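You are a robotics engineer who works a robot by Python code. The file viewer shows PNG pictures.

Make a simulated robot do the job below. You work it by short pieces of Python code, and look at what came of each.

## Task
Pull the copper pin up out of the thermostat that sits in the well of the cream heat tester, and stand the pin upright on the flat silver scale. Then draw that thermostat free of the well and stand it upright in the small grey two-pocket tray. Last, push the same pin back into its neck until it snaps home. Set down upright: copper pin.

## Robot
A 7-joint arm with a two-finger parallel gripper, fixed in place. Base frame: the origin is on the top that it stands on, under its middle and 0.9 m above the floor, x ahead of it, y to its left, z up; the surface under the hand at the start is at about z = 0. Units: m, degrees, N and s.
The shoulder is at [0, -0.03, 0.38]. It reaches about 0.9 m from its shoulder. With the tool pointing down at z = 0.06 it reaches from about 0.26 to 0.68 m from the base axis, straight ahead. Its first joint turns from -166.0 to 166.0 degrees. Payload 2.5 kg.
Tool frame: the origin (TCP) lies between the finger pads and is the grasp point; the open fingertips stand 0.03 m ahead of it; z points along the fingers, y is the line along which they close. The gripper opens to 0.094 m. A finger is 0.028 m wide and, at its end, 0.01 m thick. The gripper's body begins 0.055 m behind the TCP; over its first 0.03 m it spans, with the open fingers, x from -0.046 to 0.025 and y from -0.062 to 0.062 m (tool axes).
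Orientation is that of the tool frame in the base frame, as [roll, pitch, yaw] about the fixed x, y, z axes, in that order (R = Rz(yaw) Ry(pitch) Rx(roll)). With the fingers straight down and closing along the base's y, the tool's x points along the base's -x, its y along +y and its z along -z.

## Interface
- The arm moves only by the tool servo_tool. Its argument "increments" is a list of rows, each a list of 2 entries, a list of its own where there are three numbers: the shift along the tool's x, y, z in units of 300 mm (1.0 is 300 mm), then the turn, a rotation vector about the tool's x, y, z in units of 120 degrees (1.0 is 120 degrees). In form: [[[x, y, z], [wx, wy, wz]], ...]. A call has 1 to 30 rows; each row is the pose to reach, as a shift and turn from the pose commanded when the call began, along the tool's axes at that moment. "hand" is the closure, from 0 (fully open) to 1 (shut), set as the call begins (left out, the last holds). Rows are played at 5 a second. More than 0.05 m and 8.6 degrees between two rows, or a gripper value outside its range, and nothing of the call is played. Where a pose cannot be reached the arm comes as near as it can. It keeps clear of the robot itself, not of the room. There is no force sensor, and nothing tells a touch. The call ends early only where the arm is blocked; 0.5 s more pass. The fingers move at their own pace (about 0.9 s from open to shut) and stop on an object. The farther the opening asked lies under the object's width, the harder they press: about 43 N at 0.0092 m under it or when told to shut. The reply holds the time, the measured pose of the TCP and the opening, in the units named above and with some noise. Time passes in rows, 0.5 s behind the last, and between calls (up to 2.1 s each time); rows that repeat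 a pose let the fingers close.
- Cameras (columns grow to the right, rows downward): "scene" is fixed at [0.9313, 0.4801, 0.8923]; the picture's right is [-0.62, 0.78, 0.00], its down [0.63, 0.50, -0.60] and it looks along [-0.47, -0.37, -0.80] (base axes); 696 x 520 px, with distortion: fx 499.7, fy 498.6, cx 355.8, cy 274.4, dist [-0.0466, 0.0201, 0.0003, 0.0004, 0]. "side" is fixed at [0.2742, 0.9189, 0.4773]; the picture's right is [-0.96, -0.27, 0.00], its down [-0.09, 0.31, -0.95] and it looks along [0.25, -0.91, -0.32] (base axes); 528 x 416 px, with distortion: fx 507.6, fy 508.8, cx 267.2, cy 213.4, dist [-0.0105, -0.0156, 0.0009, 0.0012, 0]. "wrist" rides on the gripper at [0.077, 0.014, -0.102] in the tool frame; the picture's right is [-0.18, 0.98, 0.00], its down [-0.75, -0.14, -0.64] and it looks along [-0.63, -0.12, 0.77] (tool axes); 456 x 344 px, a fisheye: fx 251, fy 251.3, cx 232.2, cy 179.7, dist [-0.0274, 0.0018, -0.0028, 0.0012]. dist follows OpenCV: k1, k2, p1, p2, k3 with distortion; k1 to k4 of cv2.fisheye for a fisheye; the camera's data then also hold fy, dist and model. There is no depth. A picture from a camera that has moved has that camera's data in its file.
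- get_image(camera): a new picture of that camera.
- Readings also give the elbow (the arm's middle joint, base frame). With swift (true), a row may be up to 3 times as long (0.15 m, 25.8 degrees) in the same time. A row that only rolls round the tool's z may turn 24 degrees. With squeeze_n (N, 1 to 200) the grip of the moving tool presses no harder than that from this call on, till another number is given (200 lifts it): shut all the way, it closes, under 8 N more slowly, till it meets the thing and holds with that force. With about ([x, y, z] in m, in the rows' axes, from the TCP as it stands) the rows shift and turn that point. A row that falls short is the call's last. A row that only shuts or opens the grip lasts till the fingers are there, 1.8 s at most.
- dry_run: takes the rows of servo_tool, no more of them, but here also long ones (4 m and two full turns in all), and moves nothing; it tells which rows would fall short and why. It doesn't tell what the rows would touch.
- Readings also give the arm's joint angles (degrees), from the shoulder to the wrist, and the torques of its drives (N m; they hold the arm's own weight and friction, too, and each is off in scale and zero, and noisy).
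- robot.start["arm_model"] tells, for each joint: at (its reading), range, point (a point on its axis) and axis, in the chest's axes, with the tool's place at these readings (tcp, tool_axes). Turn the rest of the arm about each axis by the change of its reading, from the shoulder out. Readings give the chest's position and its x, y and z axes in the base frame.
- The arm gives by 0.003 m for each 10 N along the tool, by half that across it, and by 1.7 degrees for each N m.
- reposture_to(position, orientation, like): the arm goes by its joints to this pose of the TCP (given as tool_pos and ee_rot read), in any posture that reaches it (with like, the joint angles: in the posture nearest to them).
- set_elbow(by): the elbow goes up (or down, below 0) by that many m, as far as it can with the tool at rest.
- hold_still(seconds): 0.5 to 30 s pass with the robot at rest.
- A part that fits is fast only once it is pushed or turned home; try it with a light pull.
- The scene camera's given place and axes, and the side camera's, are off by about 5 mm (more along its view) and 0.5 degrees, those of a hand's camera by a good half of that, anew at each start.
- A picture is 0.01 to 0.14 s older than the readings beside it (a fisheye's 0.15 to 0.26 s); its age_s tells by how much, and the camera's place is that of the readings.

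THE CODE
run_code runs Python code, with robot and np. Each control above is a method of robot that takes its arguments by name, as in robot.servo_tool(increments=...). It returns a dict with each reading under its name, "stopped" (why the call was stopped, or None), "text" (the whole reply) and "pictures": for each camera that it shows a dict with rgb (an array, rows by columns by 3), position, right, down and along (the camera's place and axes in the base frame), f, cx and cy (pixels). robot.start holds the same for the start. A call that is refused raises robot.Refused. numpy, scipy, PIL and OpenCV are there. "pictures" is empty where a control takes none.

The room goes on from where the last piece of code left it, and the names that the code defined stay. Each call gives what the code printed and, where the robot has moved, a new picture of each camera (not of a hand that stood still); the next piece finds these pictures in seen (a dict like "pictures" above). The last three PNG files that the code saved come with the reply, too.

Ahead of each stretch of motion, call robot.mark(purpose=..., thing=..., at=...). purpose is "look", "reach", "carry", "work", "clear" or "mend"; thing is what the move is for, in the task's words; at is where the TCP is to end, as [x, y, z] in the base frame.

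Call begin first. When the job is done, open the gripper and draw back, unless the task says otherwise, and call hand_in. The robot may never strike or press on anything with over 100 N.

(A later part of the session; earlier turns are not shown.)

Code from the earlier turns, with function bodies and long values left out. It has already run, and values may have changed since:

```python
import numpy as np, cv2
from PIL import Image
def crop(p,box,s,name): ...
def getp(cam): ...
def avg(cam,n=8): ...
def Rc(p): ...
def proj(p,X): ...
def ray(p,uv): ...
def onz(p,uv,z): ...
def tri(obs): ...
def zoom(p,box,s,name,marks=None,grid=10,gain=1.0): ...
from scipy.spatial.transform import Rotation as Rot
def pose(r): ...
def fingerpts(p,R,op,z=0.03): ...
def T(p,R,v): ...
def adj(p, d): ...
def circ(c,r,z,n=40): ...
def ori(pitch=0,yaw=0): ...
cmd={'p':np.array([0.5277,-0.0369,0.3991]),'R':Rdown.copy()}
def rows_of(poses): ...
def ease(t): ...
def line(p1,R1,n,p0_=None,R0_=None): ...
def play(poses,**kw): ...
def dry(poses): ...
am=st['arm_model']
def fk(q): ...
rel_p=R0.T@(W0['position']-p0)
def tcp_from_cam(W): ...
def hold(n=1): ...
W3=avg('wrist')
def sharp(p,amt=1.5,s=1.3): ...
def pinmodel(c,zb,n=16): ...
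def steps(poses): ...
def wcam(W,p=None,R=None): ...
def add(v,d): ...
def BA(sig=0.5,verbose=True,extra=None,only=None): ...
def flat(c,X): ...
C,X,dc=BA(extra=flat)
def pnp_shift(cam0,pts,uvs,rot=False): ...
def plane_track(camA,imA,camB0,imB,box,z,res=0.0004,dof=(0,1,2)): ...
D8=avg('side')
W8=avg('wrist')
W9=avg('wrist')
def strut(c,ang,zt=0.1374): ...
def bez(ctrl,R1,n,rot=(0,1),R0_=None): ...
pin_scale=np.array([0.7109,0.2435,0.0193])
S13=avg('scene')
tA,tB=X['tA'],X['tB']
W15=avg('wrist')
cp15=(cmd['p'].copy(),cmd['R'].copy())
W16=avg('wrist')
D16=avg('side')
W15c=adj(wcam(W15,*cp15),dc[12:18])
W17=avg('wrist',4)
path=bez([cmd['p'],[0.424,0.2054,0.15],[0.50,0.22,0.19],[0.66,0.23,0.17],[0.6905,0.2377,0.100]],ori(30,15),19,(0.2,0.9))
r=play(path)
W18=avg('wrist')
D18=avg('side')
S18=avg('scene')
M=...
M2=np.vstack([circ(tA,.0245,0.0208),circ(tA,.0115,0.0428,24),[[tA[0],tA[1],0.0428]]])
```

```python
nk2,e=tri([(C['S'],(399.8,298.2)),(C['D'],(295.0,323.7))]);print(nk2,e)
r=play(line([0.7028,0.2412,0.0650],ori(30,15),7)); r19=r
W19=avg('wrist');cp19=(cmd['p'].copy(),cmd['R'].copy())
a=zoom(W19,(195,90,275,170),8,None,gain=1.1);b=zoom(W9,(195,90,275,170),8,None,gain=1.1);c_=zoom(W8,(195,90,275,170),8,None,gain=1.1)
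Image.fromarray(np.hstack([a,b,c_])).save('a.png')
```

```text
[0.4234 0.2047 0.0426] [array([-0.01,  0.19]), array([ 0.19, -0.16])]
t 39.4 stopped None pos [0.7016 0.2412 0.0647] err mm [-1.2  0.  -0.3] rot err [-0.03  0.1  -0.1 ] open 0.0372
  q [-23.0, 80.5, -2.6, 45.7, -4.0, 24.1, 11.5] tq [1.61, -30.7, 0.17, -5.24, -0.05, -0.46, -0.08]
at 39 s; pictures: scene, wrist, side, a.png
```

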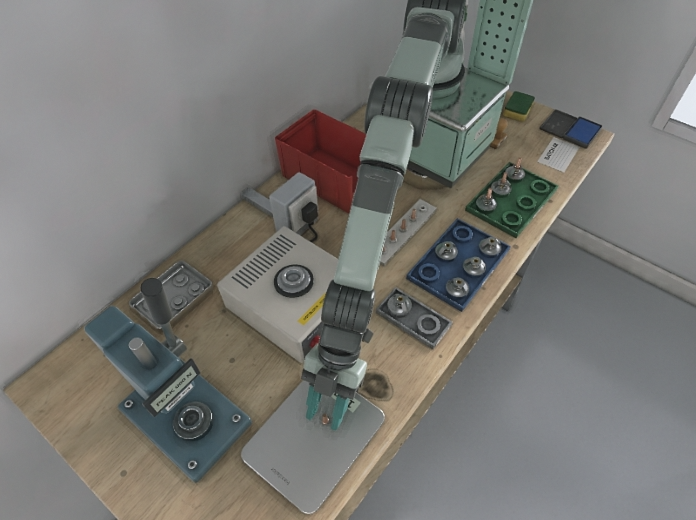

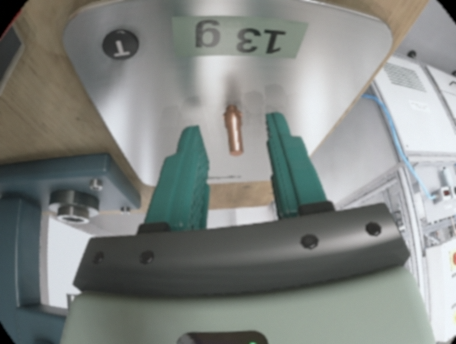

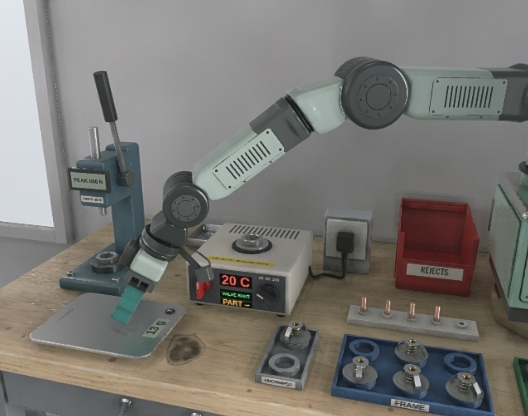

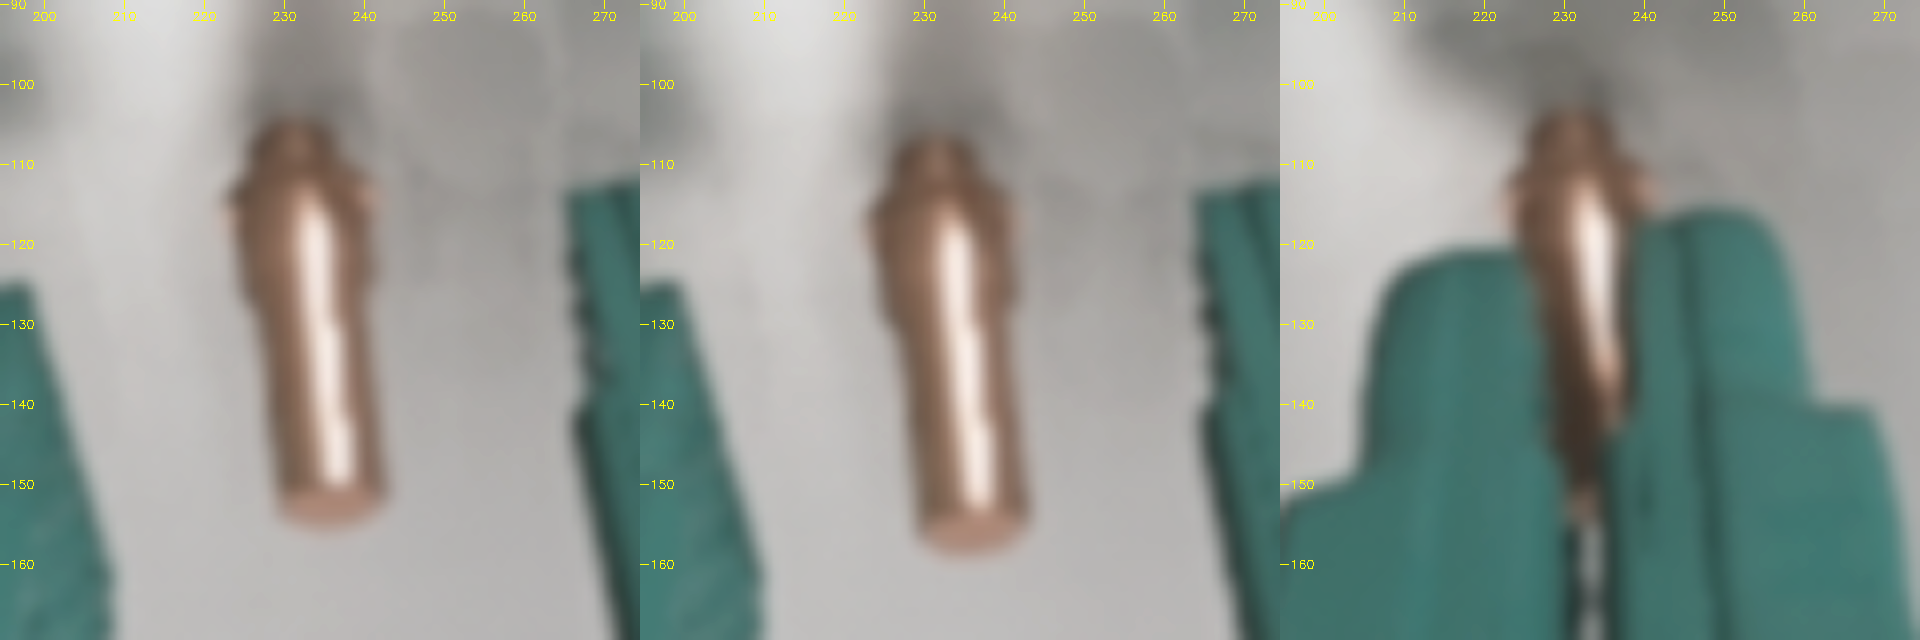

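```python
r=play(hold(1),hand=1.0); r20=r
W20=avg('wrist');D20=avg('side')
a=zoom(W20,(195,90,275,170),8,None,gain=1.1);c_=zoom(W8,(195,90,275,170),8,None,gain=1.1)
Image.fromarray(np.hstack([a,c_])).save('a.png')
a=zoom(D20,(105,295,145,335),16,None,gain=1.2);c_=zoom(D8,(105,295,145,335),16,None,gain=1.2)
Image.fromarray(np.hstack([a,c_])).save('b.png')
```

```text
t 40.2 stopped None pos [0.7016 0.2411 0.0647] err mm [-1.2 -0.1 -0.3] rot err [-0.03  0.1  -0.1 ] open 0.0066
  q [-23.0, 80.5, -2.6, 45.7, -4.0, 24.1, 11.5] tq [1.52, -31.04, 0.19, -4.98, -0.06, -0.53, -0.07]
at 40 s; pictures: scene, wrist, side, a.png, b.png
```

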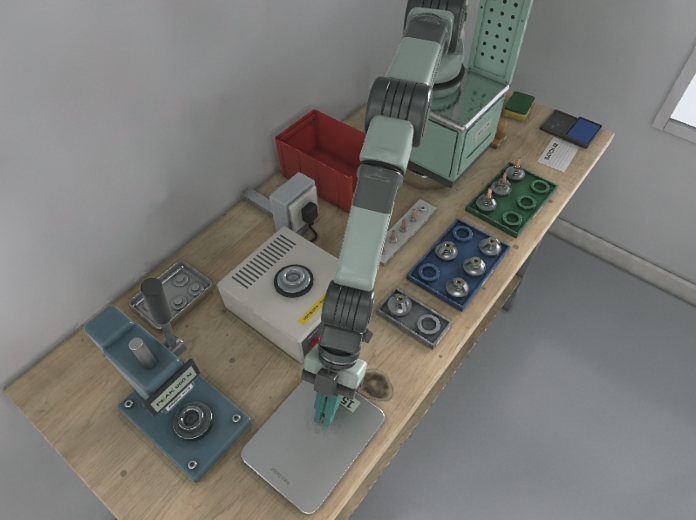

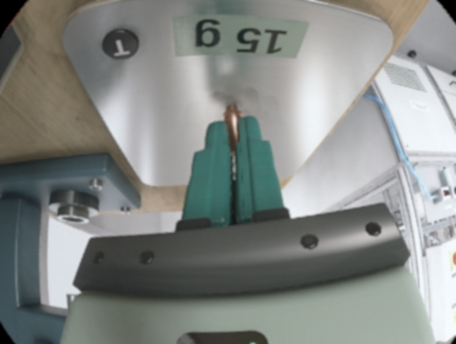

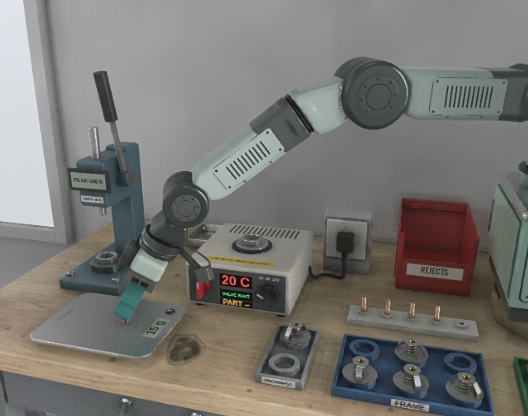

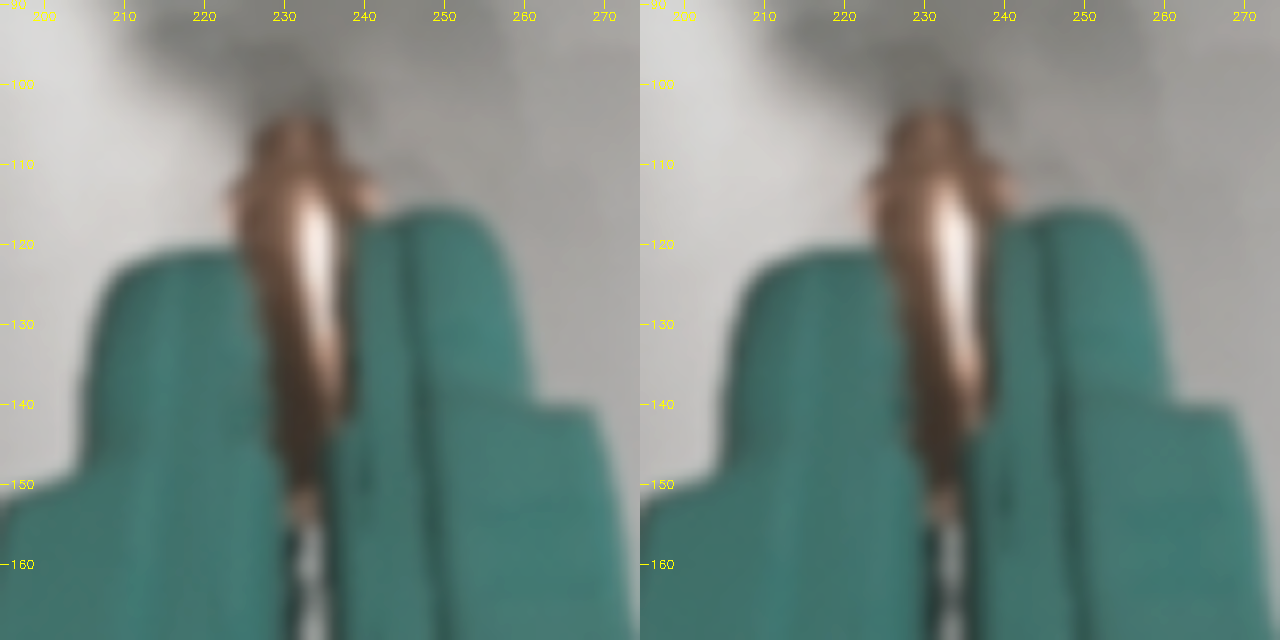

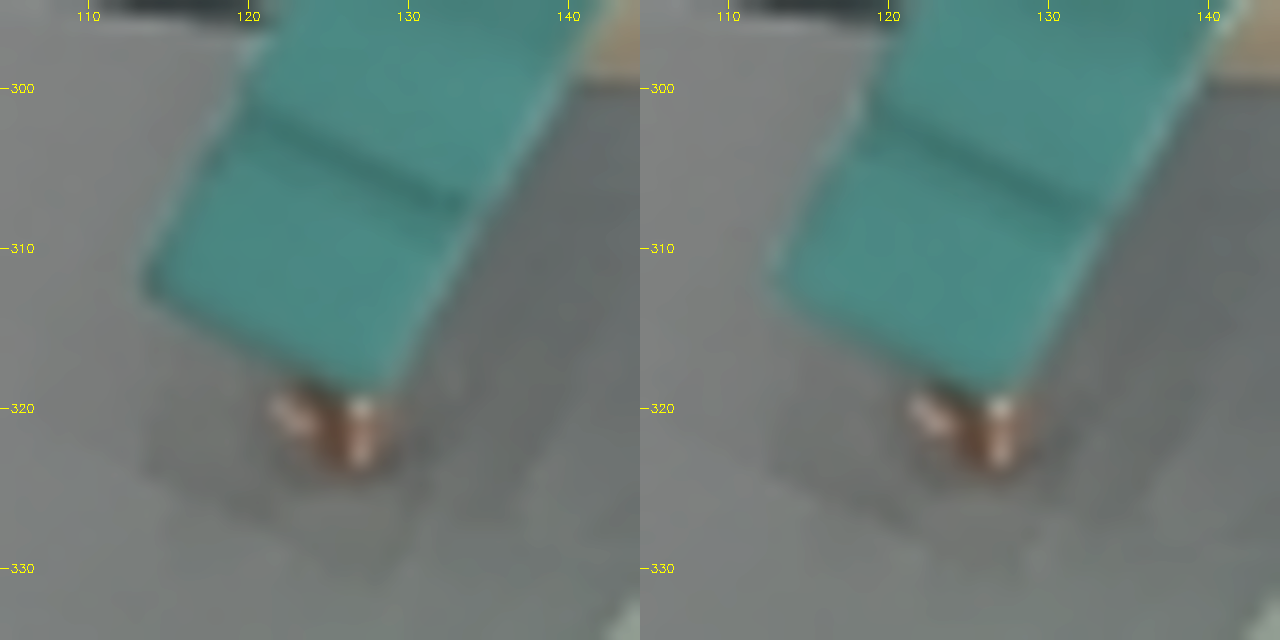

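```python
e15=np.array([np.cos(np.radians(15)),np.sin(np.radians(15)),0])
hov=nk2-0.0088*e15+[0,0,0.0515]
path=bez([cmd['p'],[0.7028,0.2412,0.14],[0.56,0.225,0.15],[hov[0]+0.005,hov[1],0.165],hov],ori(30,15),19)
print(hov,steps(path));print(np.array([p for p,R in path]));dry(path)
robot.mark(purpose='carry',thing='copper pin',at=hov.round(4).tolist())
r=play(path); r21=r
W21=avg('wrist',12);D21=avg('side',12);S21=avg('scene',12);cp21=(cmd['p'].copy(),cmd['R'].copy())
print(tcp_from_cam(W21)[0])
M=np.vstack([circ(nk2,.0115,nk2[2],24),circ(nk2,.0055,nk2[2],16),[nk2],pinmodel(nk2,nk2[2]+.0055)])
zoom(W21,(190,50,280,150),10,'a.png',gain=1.3,marks=proj(adj(wcam(W21),dc[12:18]),M))
zoom(D21,(275,300,315,340),24,'b.png',gain=1.3,marks=proj(C['D'],M),grid=5)
zoom(S21,(378,270,424,316),20,'c.png',gain=1.3,marks=proj(C['S'],M))
```

```text
[0.4149 0.2024 0.0941] (np.float64(0.02857053931283164), np.float64(3.2875490949655612e-15))
[[0.7027 0.2412 0.0674]
 [0.7019 0.2411 0.0743]
 [0.6983 0.2407 0.0852]
 [0.6896 0.2396 0.098 ]
 [0.6748 0.2379 0.1103]
 [0.655  0.2354 0.1208]
 [0.6316 0.2324 0.1293]
 [0.6056 0.229  0.1358]
 [0.578  0.2254 0.1405]
 [0.5499 0.2215 0.1433]
 [0.522  0.2177 0.1442]
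 [0.4952 0.2139 0.1432]
 [0.4706 0.2103 0.1397]
 [0.4491 0.2072 0.1337]
 [0.4322 0.2047 0.1247]
 [0.4214 0.2032 0.1136]
 [0.4166 0.2025 0.1033]
 [0.4151 0.2024 0.0964]
 [0.4149 0.2024 0.0941]]
every row is in reach
t 44.5 stopped None pos [0.4157 0.2043 0.0937] err mm [ 0.8  1.9 -0.4] rot err [-0.03  0.1  -0.2 ] open 0.0066
  q [-45.4, 50.7, -14.0, 123.6, 2.7, -21.3, 21.4] tq [1.33, -21.99, -0.97, -1.81, 0.07, -0.49, -0.07]
[0.4157 0.2031 0.0964]
at 44 s; pictures: scene, wrist, side, a.png, b.png, c.png
```

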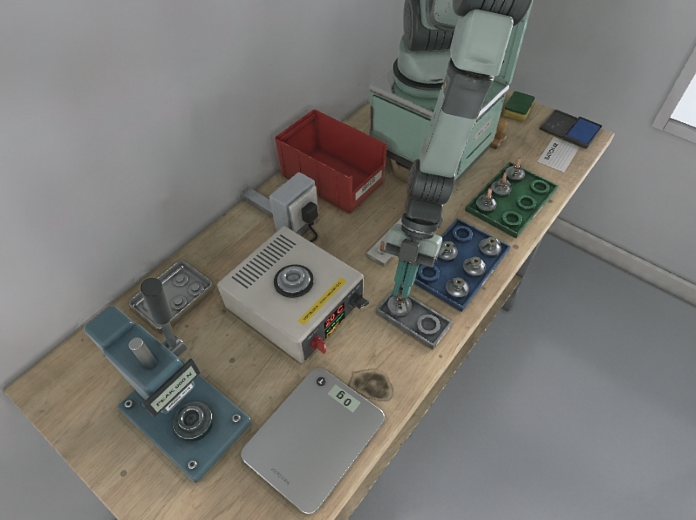

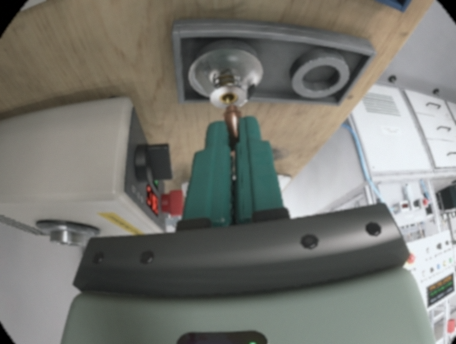

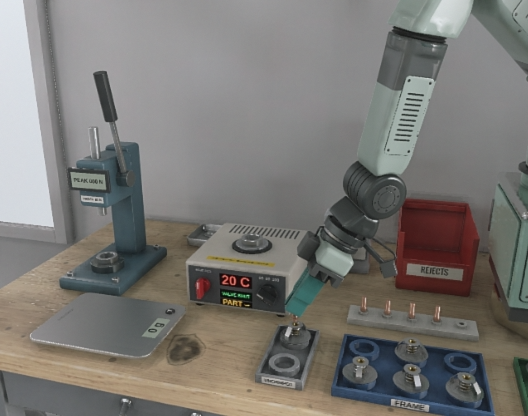

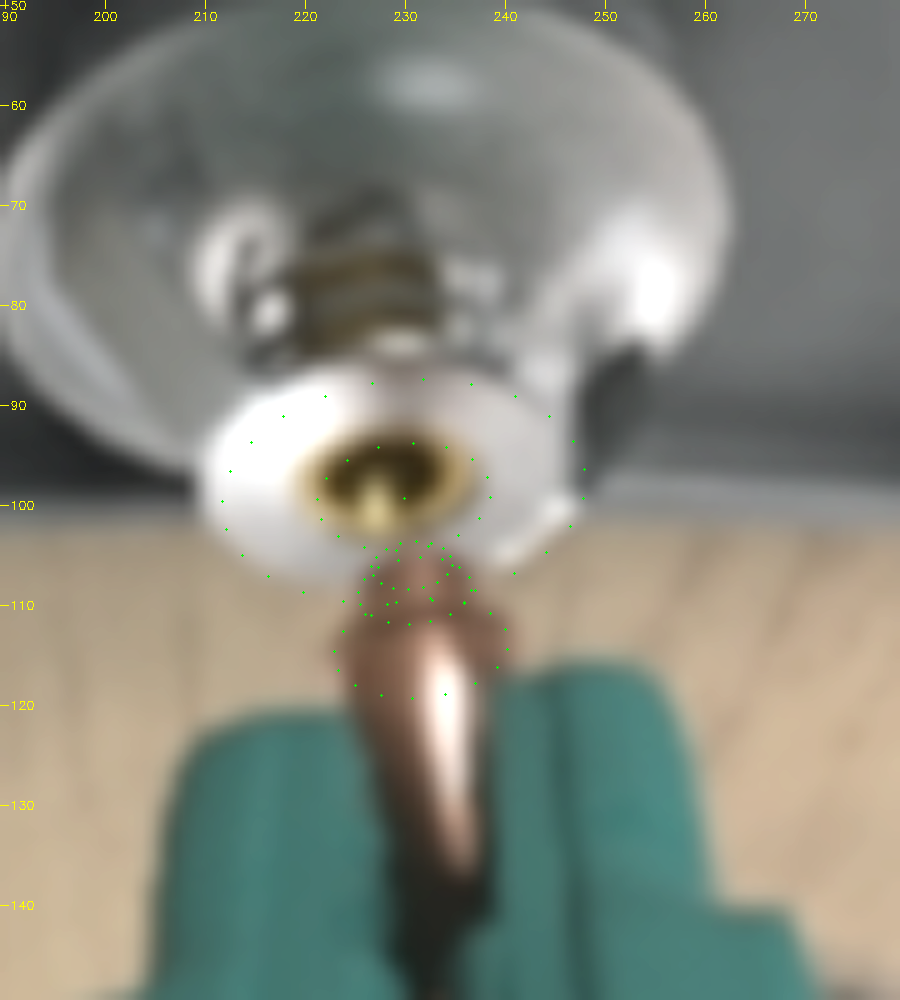

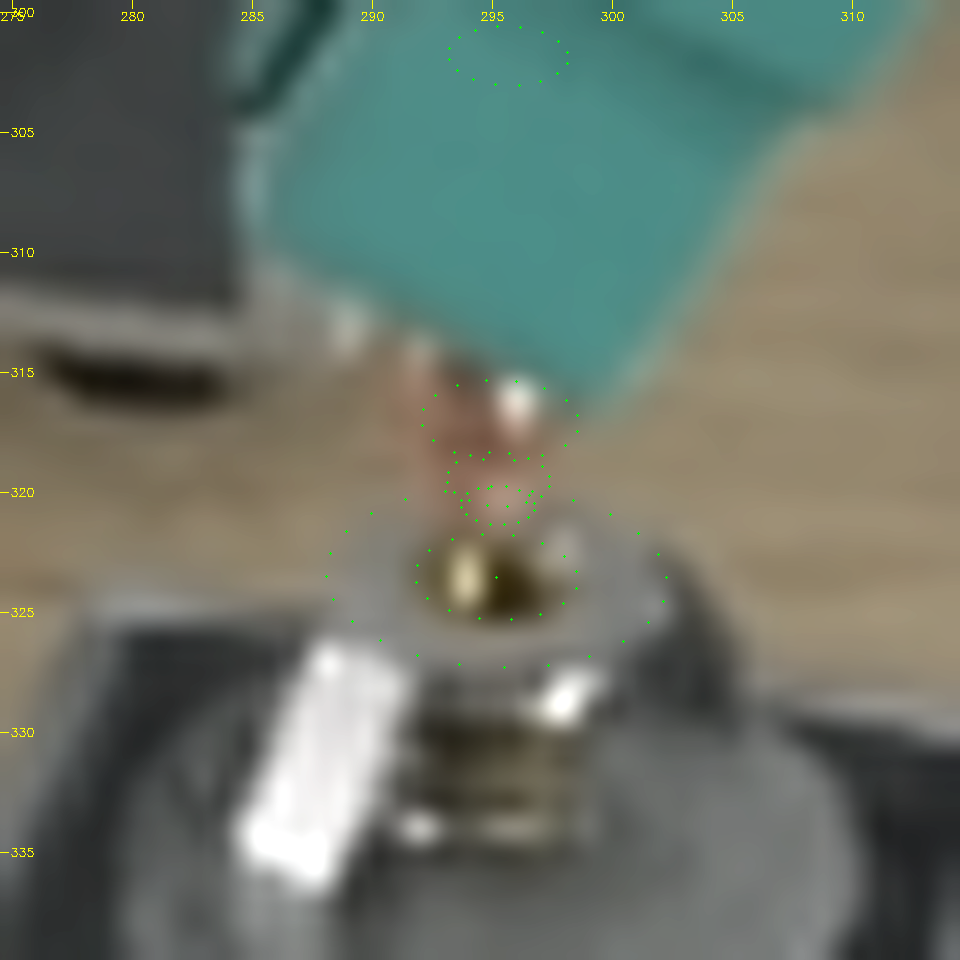

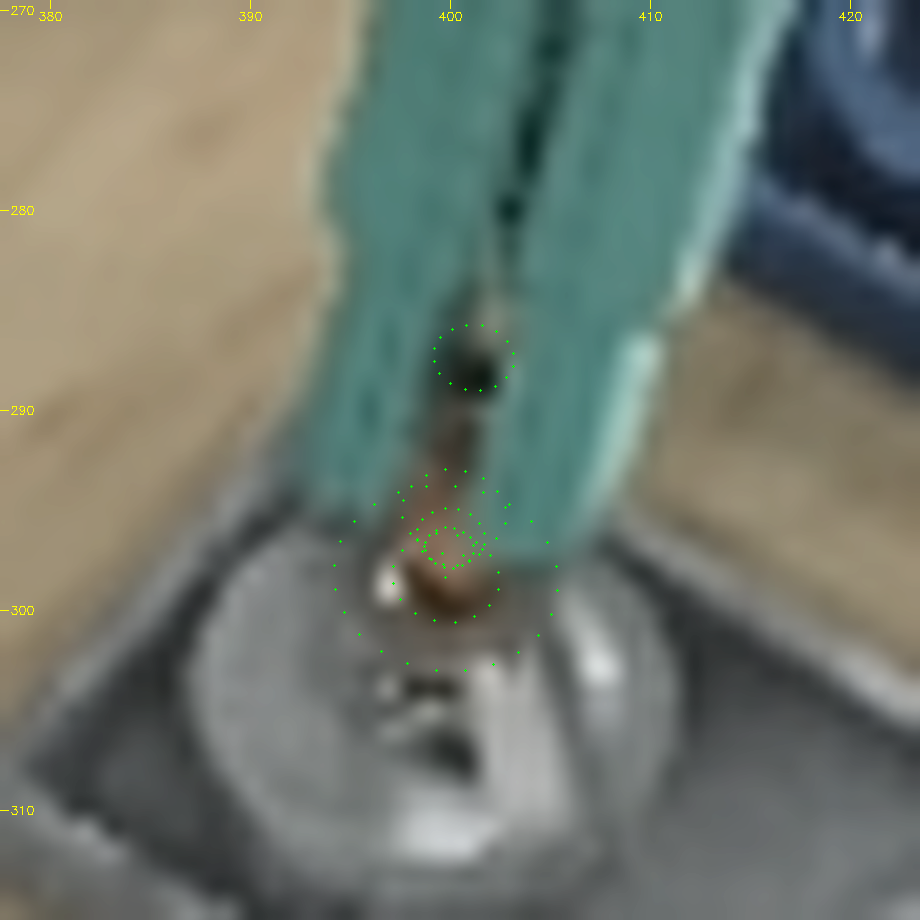

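```python
robot.mark(purpose='work',thing='copper pin',at=[0.414,0.201,0.083])
r=play(line(cmd['p']+[-0.0010,-0.0014,-0.0040],ori(30,15),4)); r22=r
W22=avg('wrist',12);D22=avg('side',12);S22=avg('scene',12);cp22=(cmd['p'].copy(),cmd['R'].copy())
def show(W,D,S,dz):
    ideal=nk2-0.0088*e15+[0,0,0.046+dz]
    M=np.vstack([circ(nk2,.0115,nk2[2],24),circ(nk2,.0055,nk2[2],16),[nk2],pinmodel(nk2,nk2[2]+dz)])
    zoom(W,(190,60,280,150),10,'a.png',gain=1.3,marks=proj(adj(wcam(W,ideal,ori(30,15)),dc[12:18]),M))
    zoom(D,(275,300,315,340),24,'b.png',gain=1.3,marks=proj(C['D'],M),grid=5)
    zoom(S,(378,270,424,316),20,'c.png',gain=1.3,marks=proj(C['S'],M))
show(W22,D22,S22,0.0015)
```

```text
t 45.4 stopped None pos [0.4157 0.2013 0.0901] err mm [1.8 0.3 0. ] rot err [-0.03  0.1  -0.2 ] open 0.0066
  q [-45.1, 51.3, -13.9, 123.8, 2.6, -22.1, 21.4] tq [1.47, -21.86, -0.64, -1.87, 0.01, -0.56, -0.06]
at 45 s; pictures: scene, wrist, side, a.png, b.png, c.png
```

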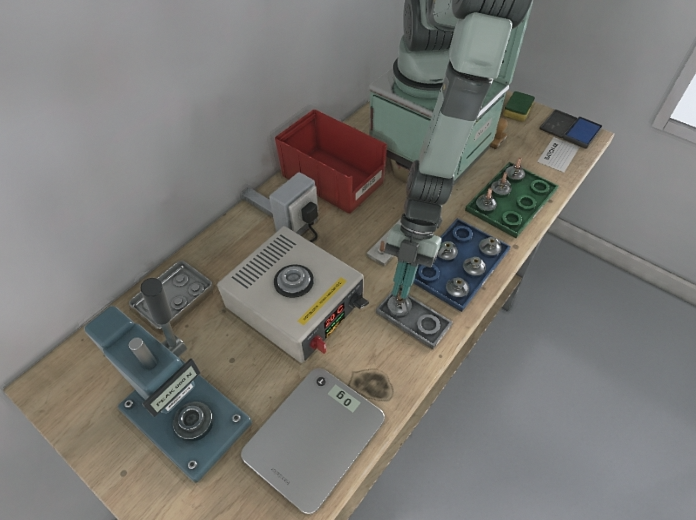

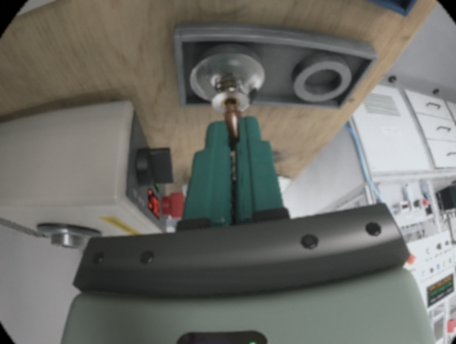

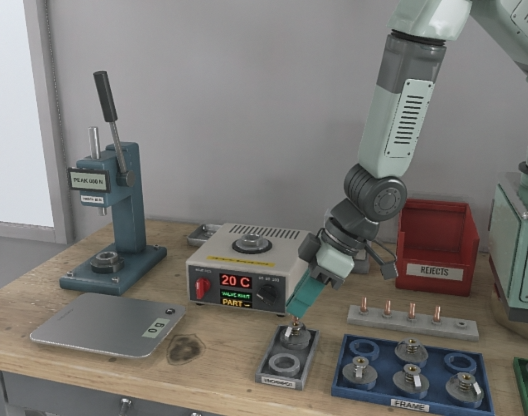

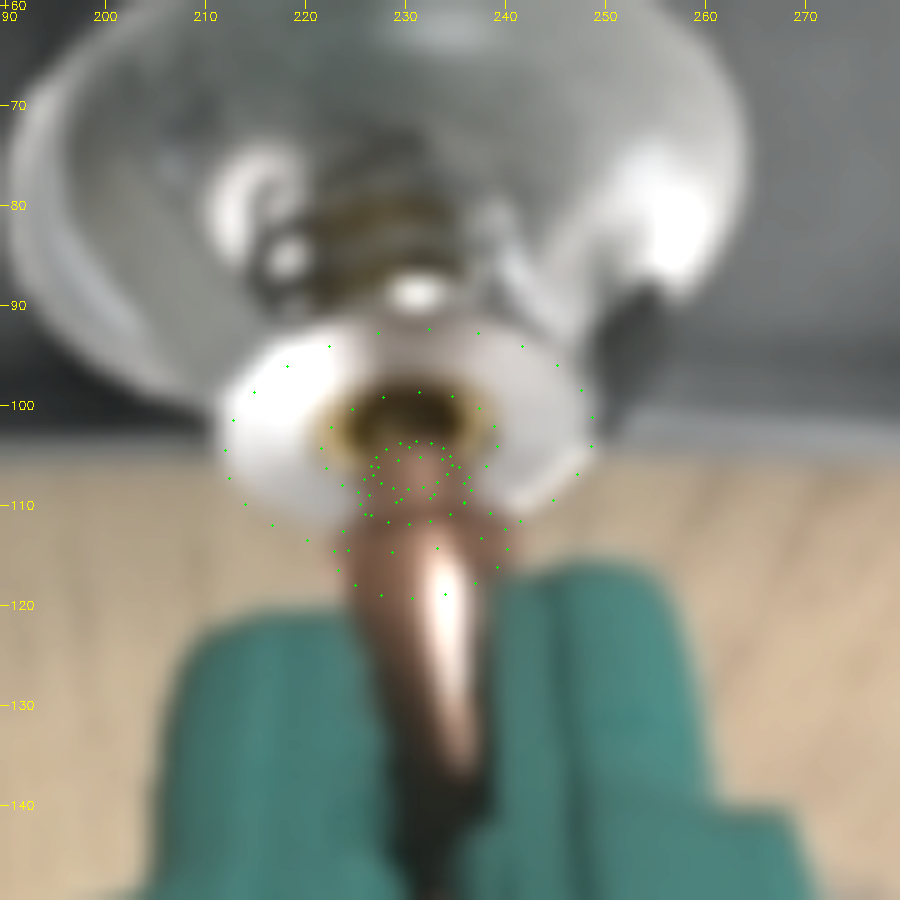

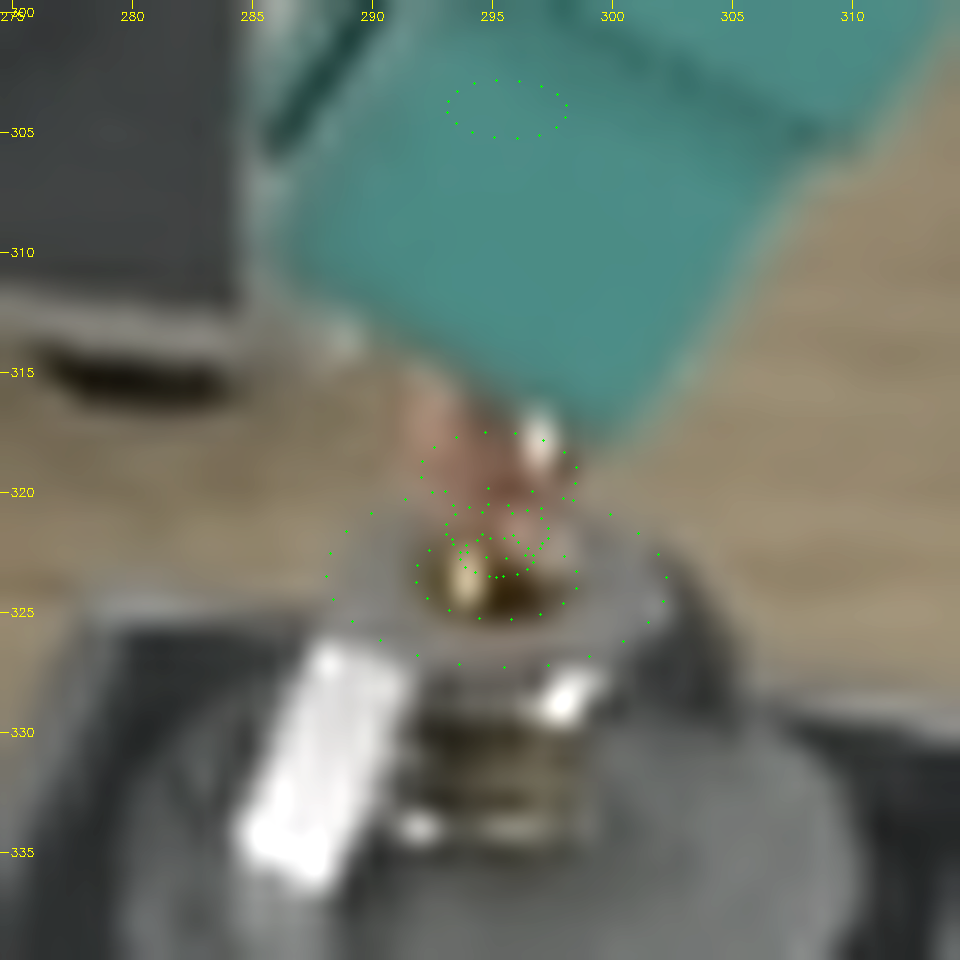

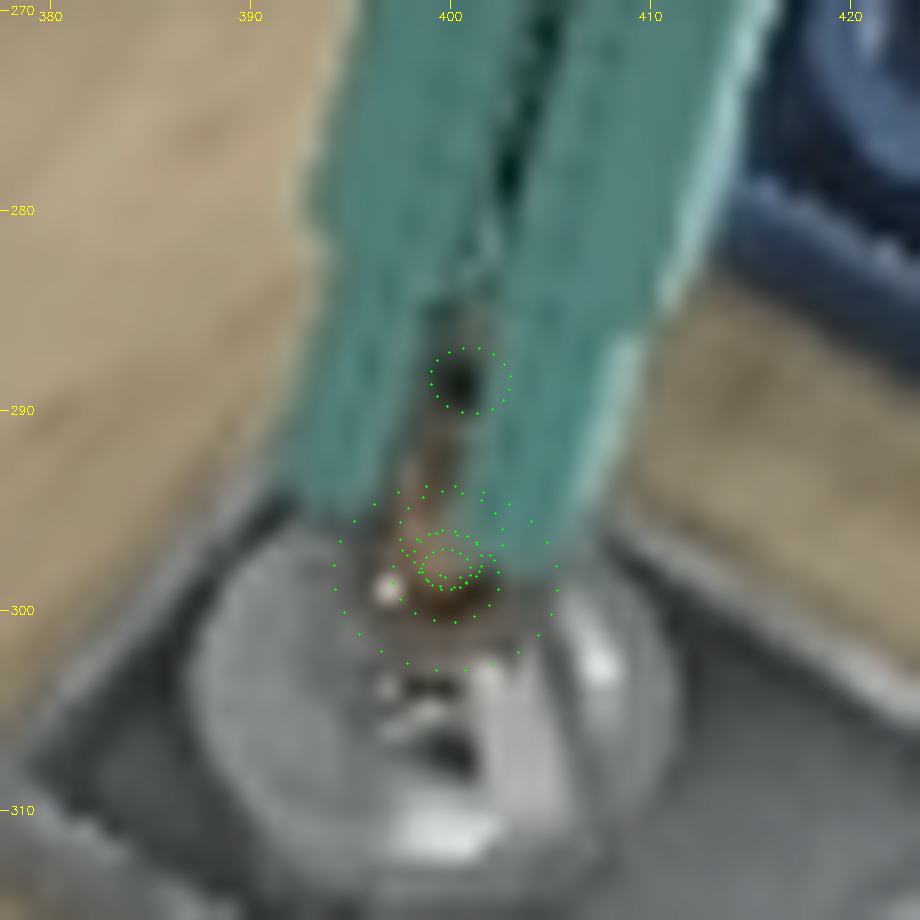

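```python
seat=cmd['p']+[-0.0002,-0.0004,-0.0070]
a0=cmd['p'].copy()
pts=[a0+(seat-a0)*u for u in (0.12,0.35,0.6,0.85)]+[seat+d*(np.array([0,0,-1.])+0.18*e15) for d in (0.0007,0.0022,0.0034,0.004)]
r=play([(p,ori(30,15)) for p in pts]); r23=r
W23=avg('wrist',12);D23=avg('side',12);S23=avg('scene',12)
show(W23,D23,S23,-0.0045)
a=zoom(W23,(195,70,275,160),8,None,gain=1.2);c_=zoom(W3,(195,70,275,160),8,None,gain=1.2)
Image.fromarray(np.hstack([a,c_])).save('c.png')
```

```text
t 47.2 stopped None pos [0.414  0.201  0.0819] err mm [-0.4  0.2  2.8] rot err [ 0.22 -0.15 -0.1 ] open 0.0066
  q [-44.8, 52.5, -13.6, 123.4, 2.7, -23.0, 21.5] tq [1.44, -16.05, -0.58, -1.1, -0.02, 0.02, -0.07]
at 47 s; pictures: scene, wrist, side, a.png, b.png, c.png
```

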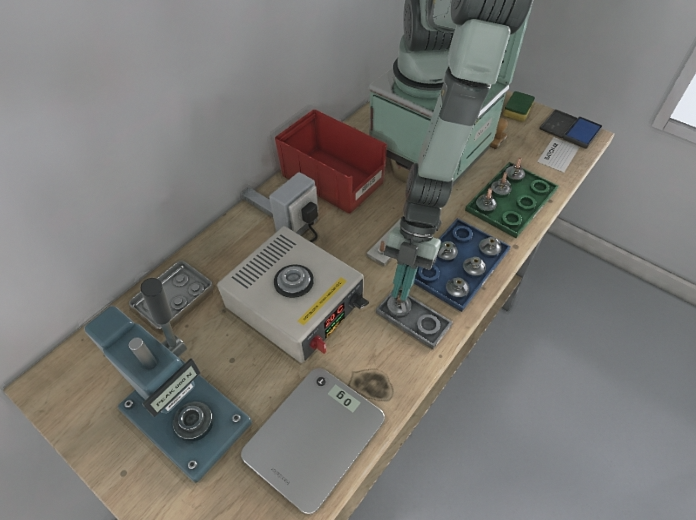

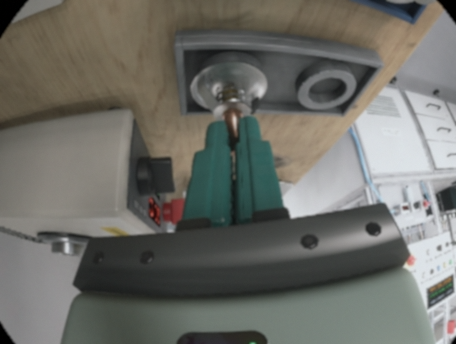

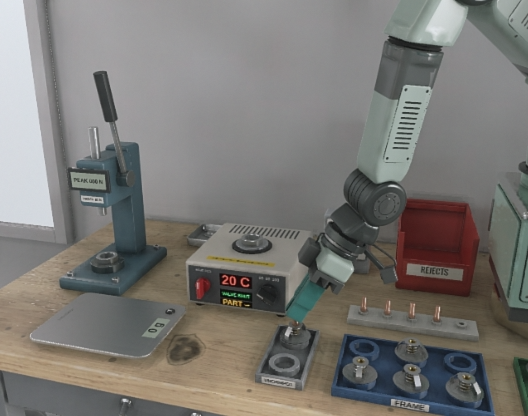

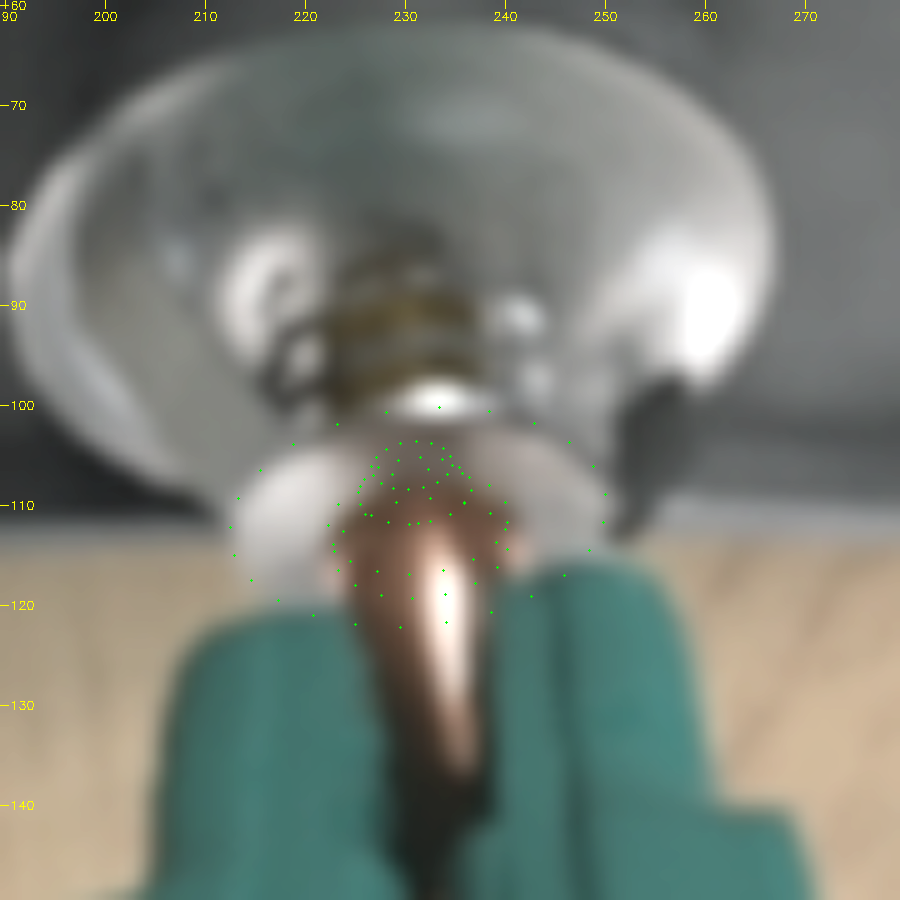

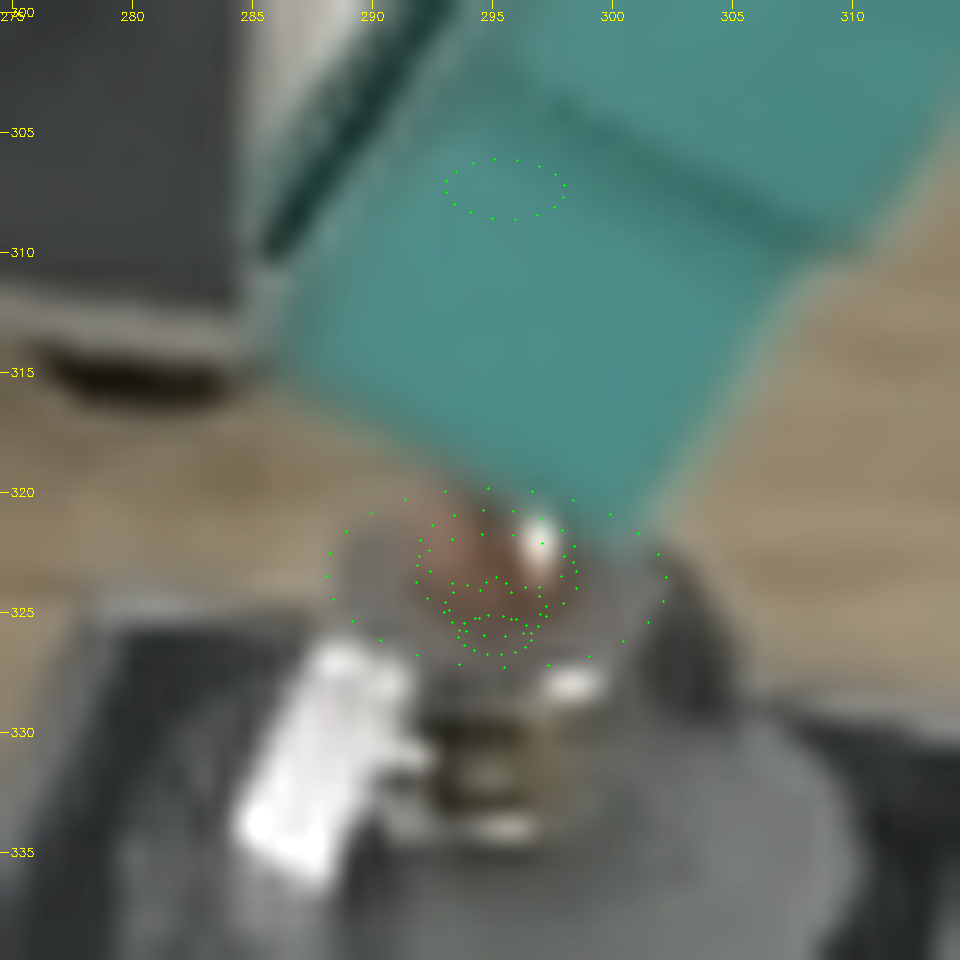

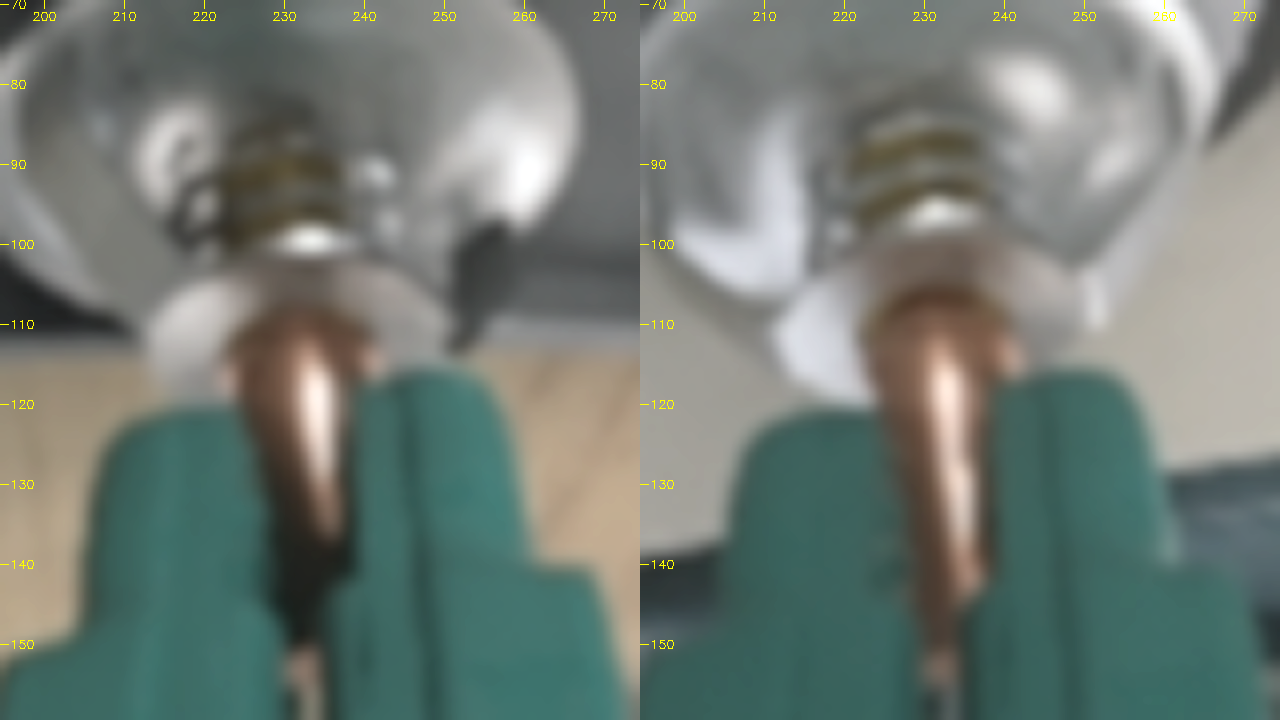

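```python
def jac(q,pt):
    Tm=np.eye(4);J=[]
    for i in range(7):
        a=np.array(am['axis'][i]);a/=np.linalg.norm(a);p_=np.array(am['point'][i])
        aw=Tm[:3,:3]@a;pw=Tm[:3,:3]@p_+Tm[:3,3]+[0,0,.3805]
        J.append(np.cross(aw,pt-pw))
        R=Rot.from_rotvec(a*np.radians(q[i]-am['at'][i])).as_matrix()
        A=np.eye(4);A[:3,:3]=R;A[:3,3]=p_-R@p_;Tm=Tm@A
    return np.array(J)
sig=np.array([.25,.4,.25,.2,.05,.05,.05])
def force(r,base):
    J=jac(r['joint angles'],nk2);dt=np.array(r['joint torques'])-base
    F=np.linalg.lstsq(J/sig[:,None],dt/sig,rcond=None)[0];return F,(dt-J@F)
base=(np.array(r21['joint torques'])+np.array(r22['joint torques']))/2
print(force(r23,base))
W22c=adj(wcam(W22,*cp22),dc[12:18]);W23c=adj(wcam(W23),dc[12:18]);W23c['position']=W23c['position']+[0,0,.003]
print(plane_track(W22c,W22,W23c,W23,(0.385,0.46,0.245,0.32),0.012,res=.0007))
```

```text
(array([  3.9123,   0.9273, -13.5564]), array([-0.4854,  0.7193, -0.3098,  0.4284,  0.0203, -0.0769,  0.0009]))
(array([ 0.0002, -0.001 , -0.0086]), np.float64(0.12324892063496592))
at 47 s; pictures: none, as the robot has not moved
```

```python
r=play(line(cmd['p']+0.0045*(np.array([0,0,-1.])+0.12*e15),ori(30,15),4)); r24=r
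W24=avg('wrist',12);D24=avg('side',12)
print(force(r24,base))
print(plane_track(W22c,W22,W23c,W24,(0.385,0.46,0.245,0.32),0.012,res=.0007))
a=zoom(W24,(195,70,275,160),8,None,gain=1.2);c_=zoom(W23,(195,70,275,160),8,None,gain=1.2)
Image.fromarray(np.hstack([a,c_])).save('a.png')
a=zoom(D24,(275,305,315,350),16,None,gain=1.3);c_=zoom(D23,(275,305,315,350),16,None,gain=1.3)
Image.fromarray(np.hstack([a,c_])).save('b.png')
```

```text
t 48.1 stopped None pos [0.4143 0.2025 0.0831] err mm [-0.6  1.6  8.5] rot err [ 0.08 -0.29 -0.1 ] open 0.0066
  q [-45.1, 52.6, -13.7, 123.3, 3.0, -23.1, 21.4] tq [1.4, -11.92, 0.19, -0.83, -0.18, 0.25, -0.08]
(array([  6.9658,   2.6357, -23.8207]), array([-0.5186,  1.2183, -0.4047,  0.8576, -0.0093, -0.1546, -0.0247]))
(array([ 0.0004, -0.001 , -0.0084]), np.float64(0.1257918841117169))
at 48 s; pictures: scene, wrist, side, a.png, b.png
```

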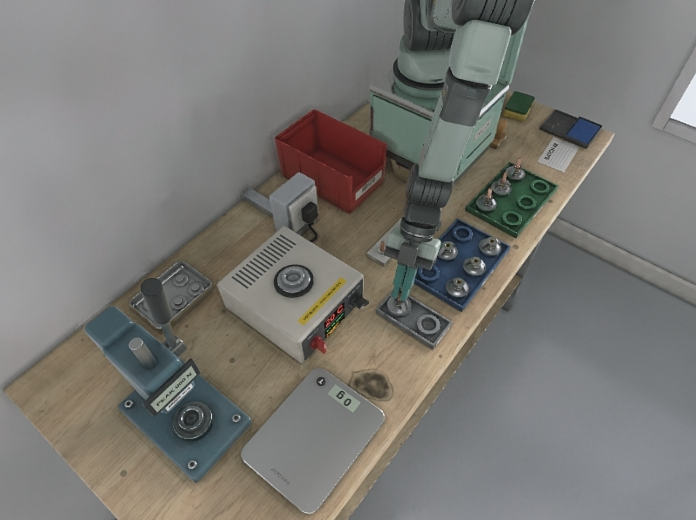

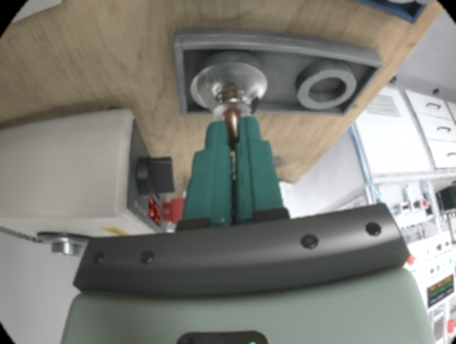

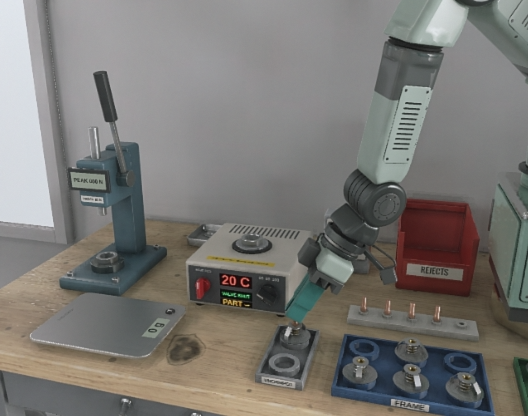

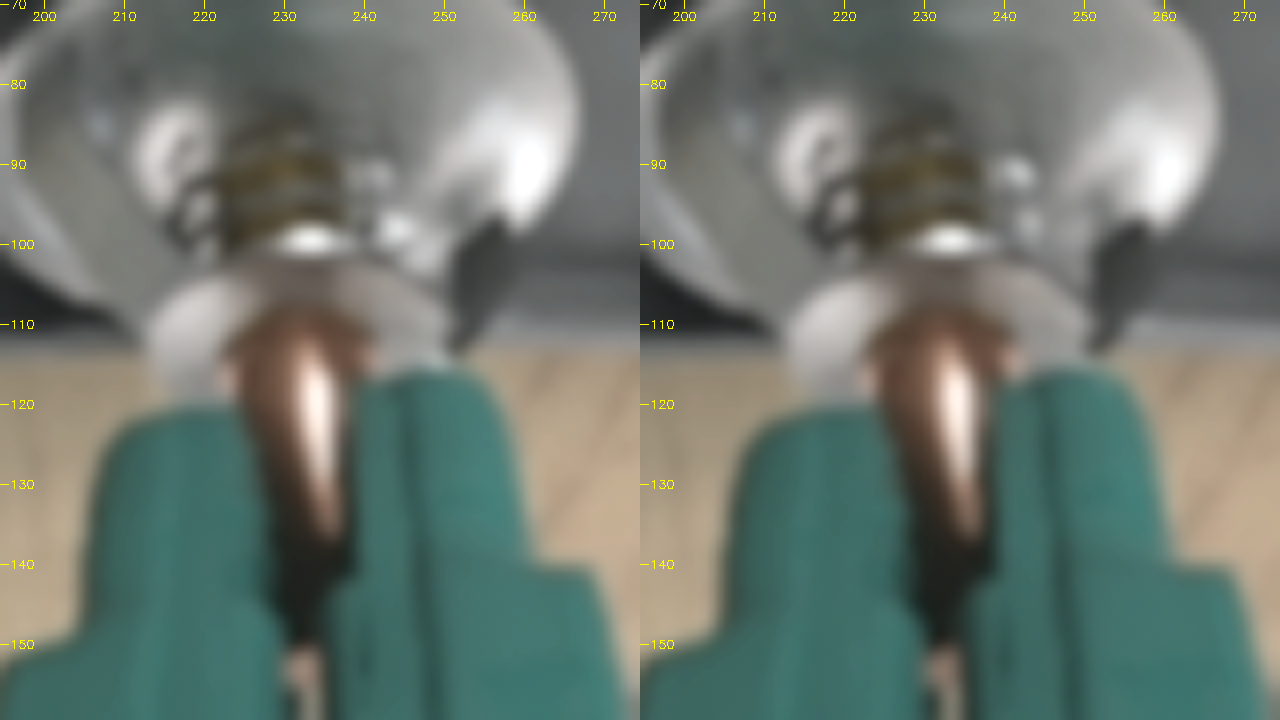

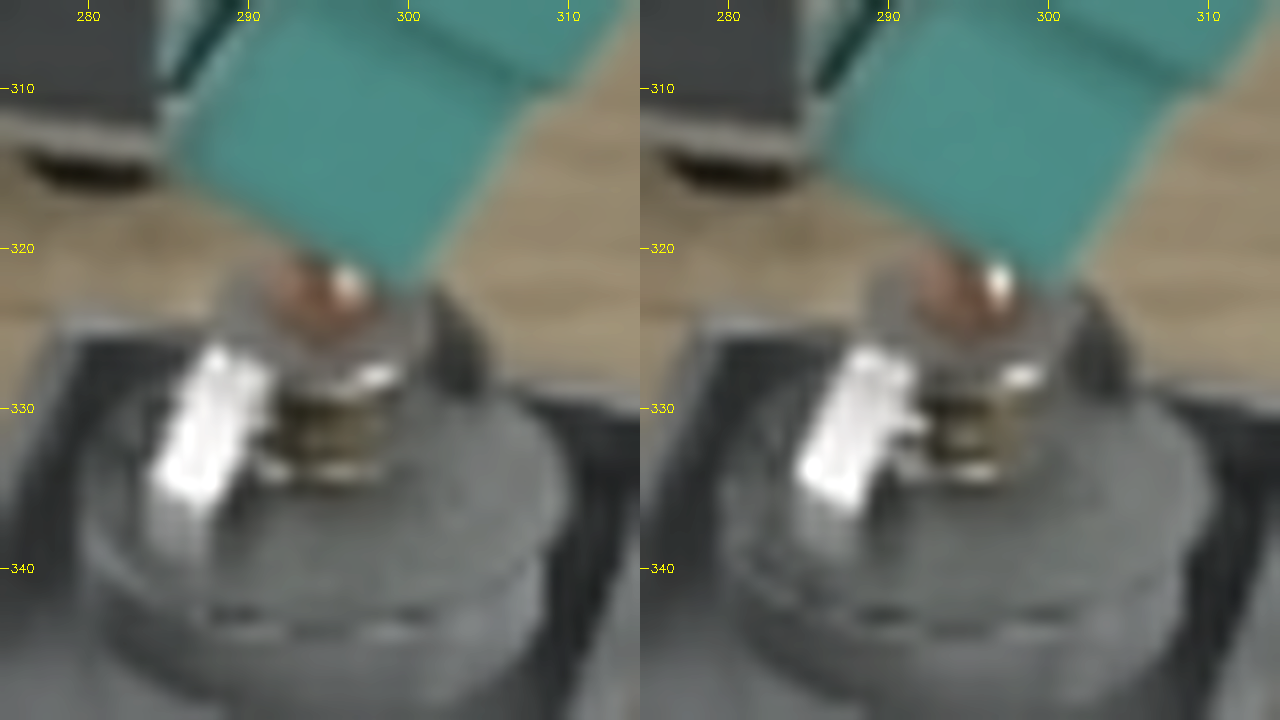

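```python
r=play(line([seat[0]+0.0002,seat[1],0.0875],ori(30,15),6)); r25=r
W25=avg('wrist',12);D25=avg('side',12)
print(force(r25,base))
W25c=adj(wcam(W25),dc[12:18])
print(plane_track(W22c,W22,W25c,W25,(0.385,0.46,0.245,0.32),0.012,res=.0007))
a=zoom(W25,(185,45,285,160),7,None,gain=1.2);c_=zoom(W24,(185,45,285,160),7,None,gain=1.2)
Image.fromarray(np.hstack([a,c_])).save('a.png')
a=zoom(D25,(275,305,315,350),16,None,gain=1.3);c_=zoom(D24,(275,305,315,350),16,None,gain=1.3)
Image.fromarray(np.hstack([a,c_])).save('b.png')
```

```text
t 49.5 stopped None pos [0.4138 0.2017 0.0865] err mm [-0.1  1.1 -1. ] rot err [ 0.05 -0.19  0.  ] open 0.0066
  q [-44.8, 51.8, -13.6, 123.8, 2.7, -22.7, 21.3] tq [2.02, -22.31, -0.95, -1.3, 0.03, -0.41, -0.03]
(array([-0.9122, -0.9618,  1.5619]), array([ 0.4268, -0.1052,  0.1467,  0.0869, -0.052 , -0.0147,  0.0444]))
(array([ 0.0007, -0.0011, -0.006 ]), np.float64(0.12854593082402))
at 50 s; pictures: scene, wrist, side, a.png, b.png
```

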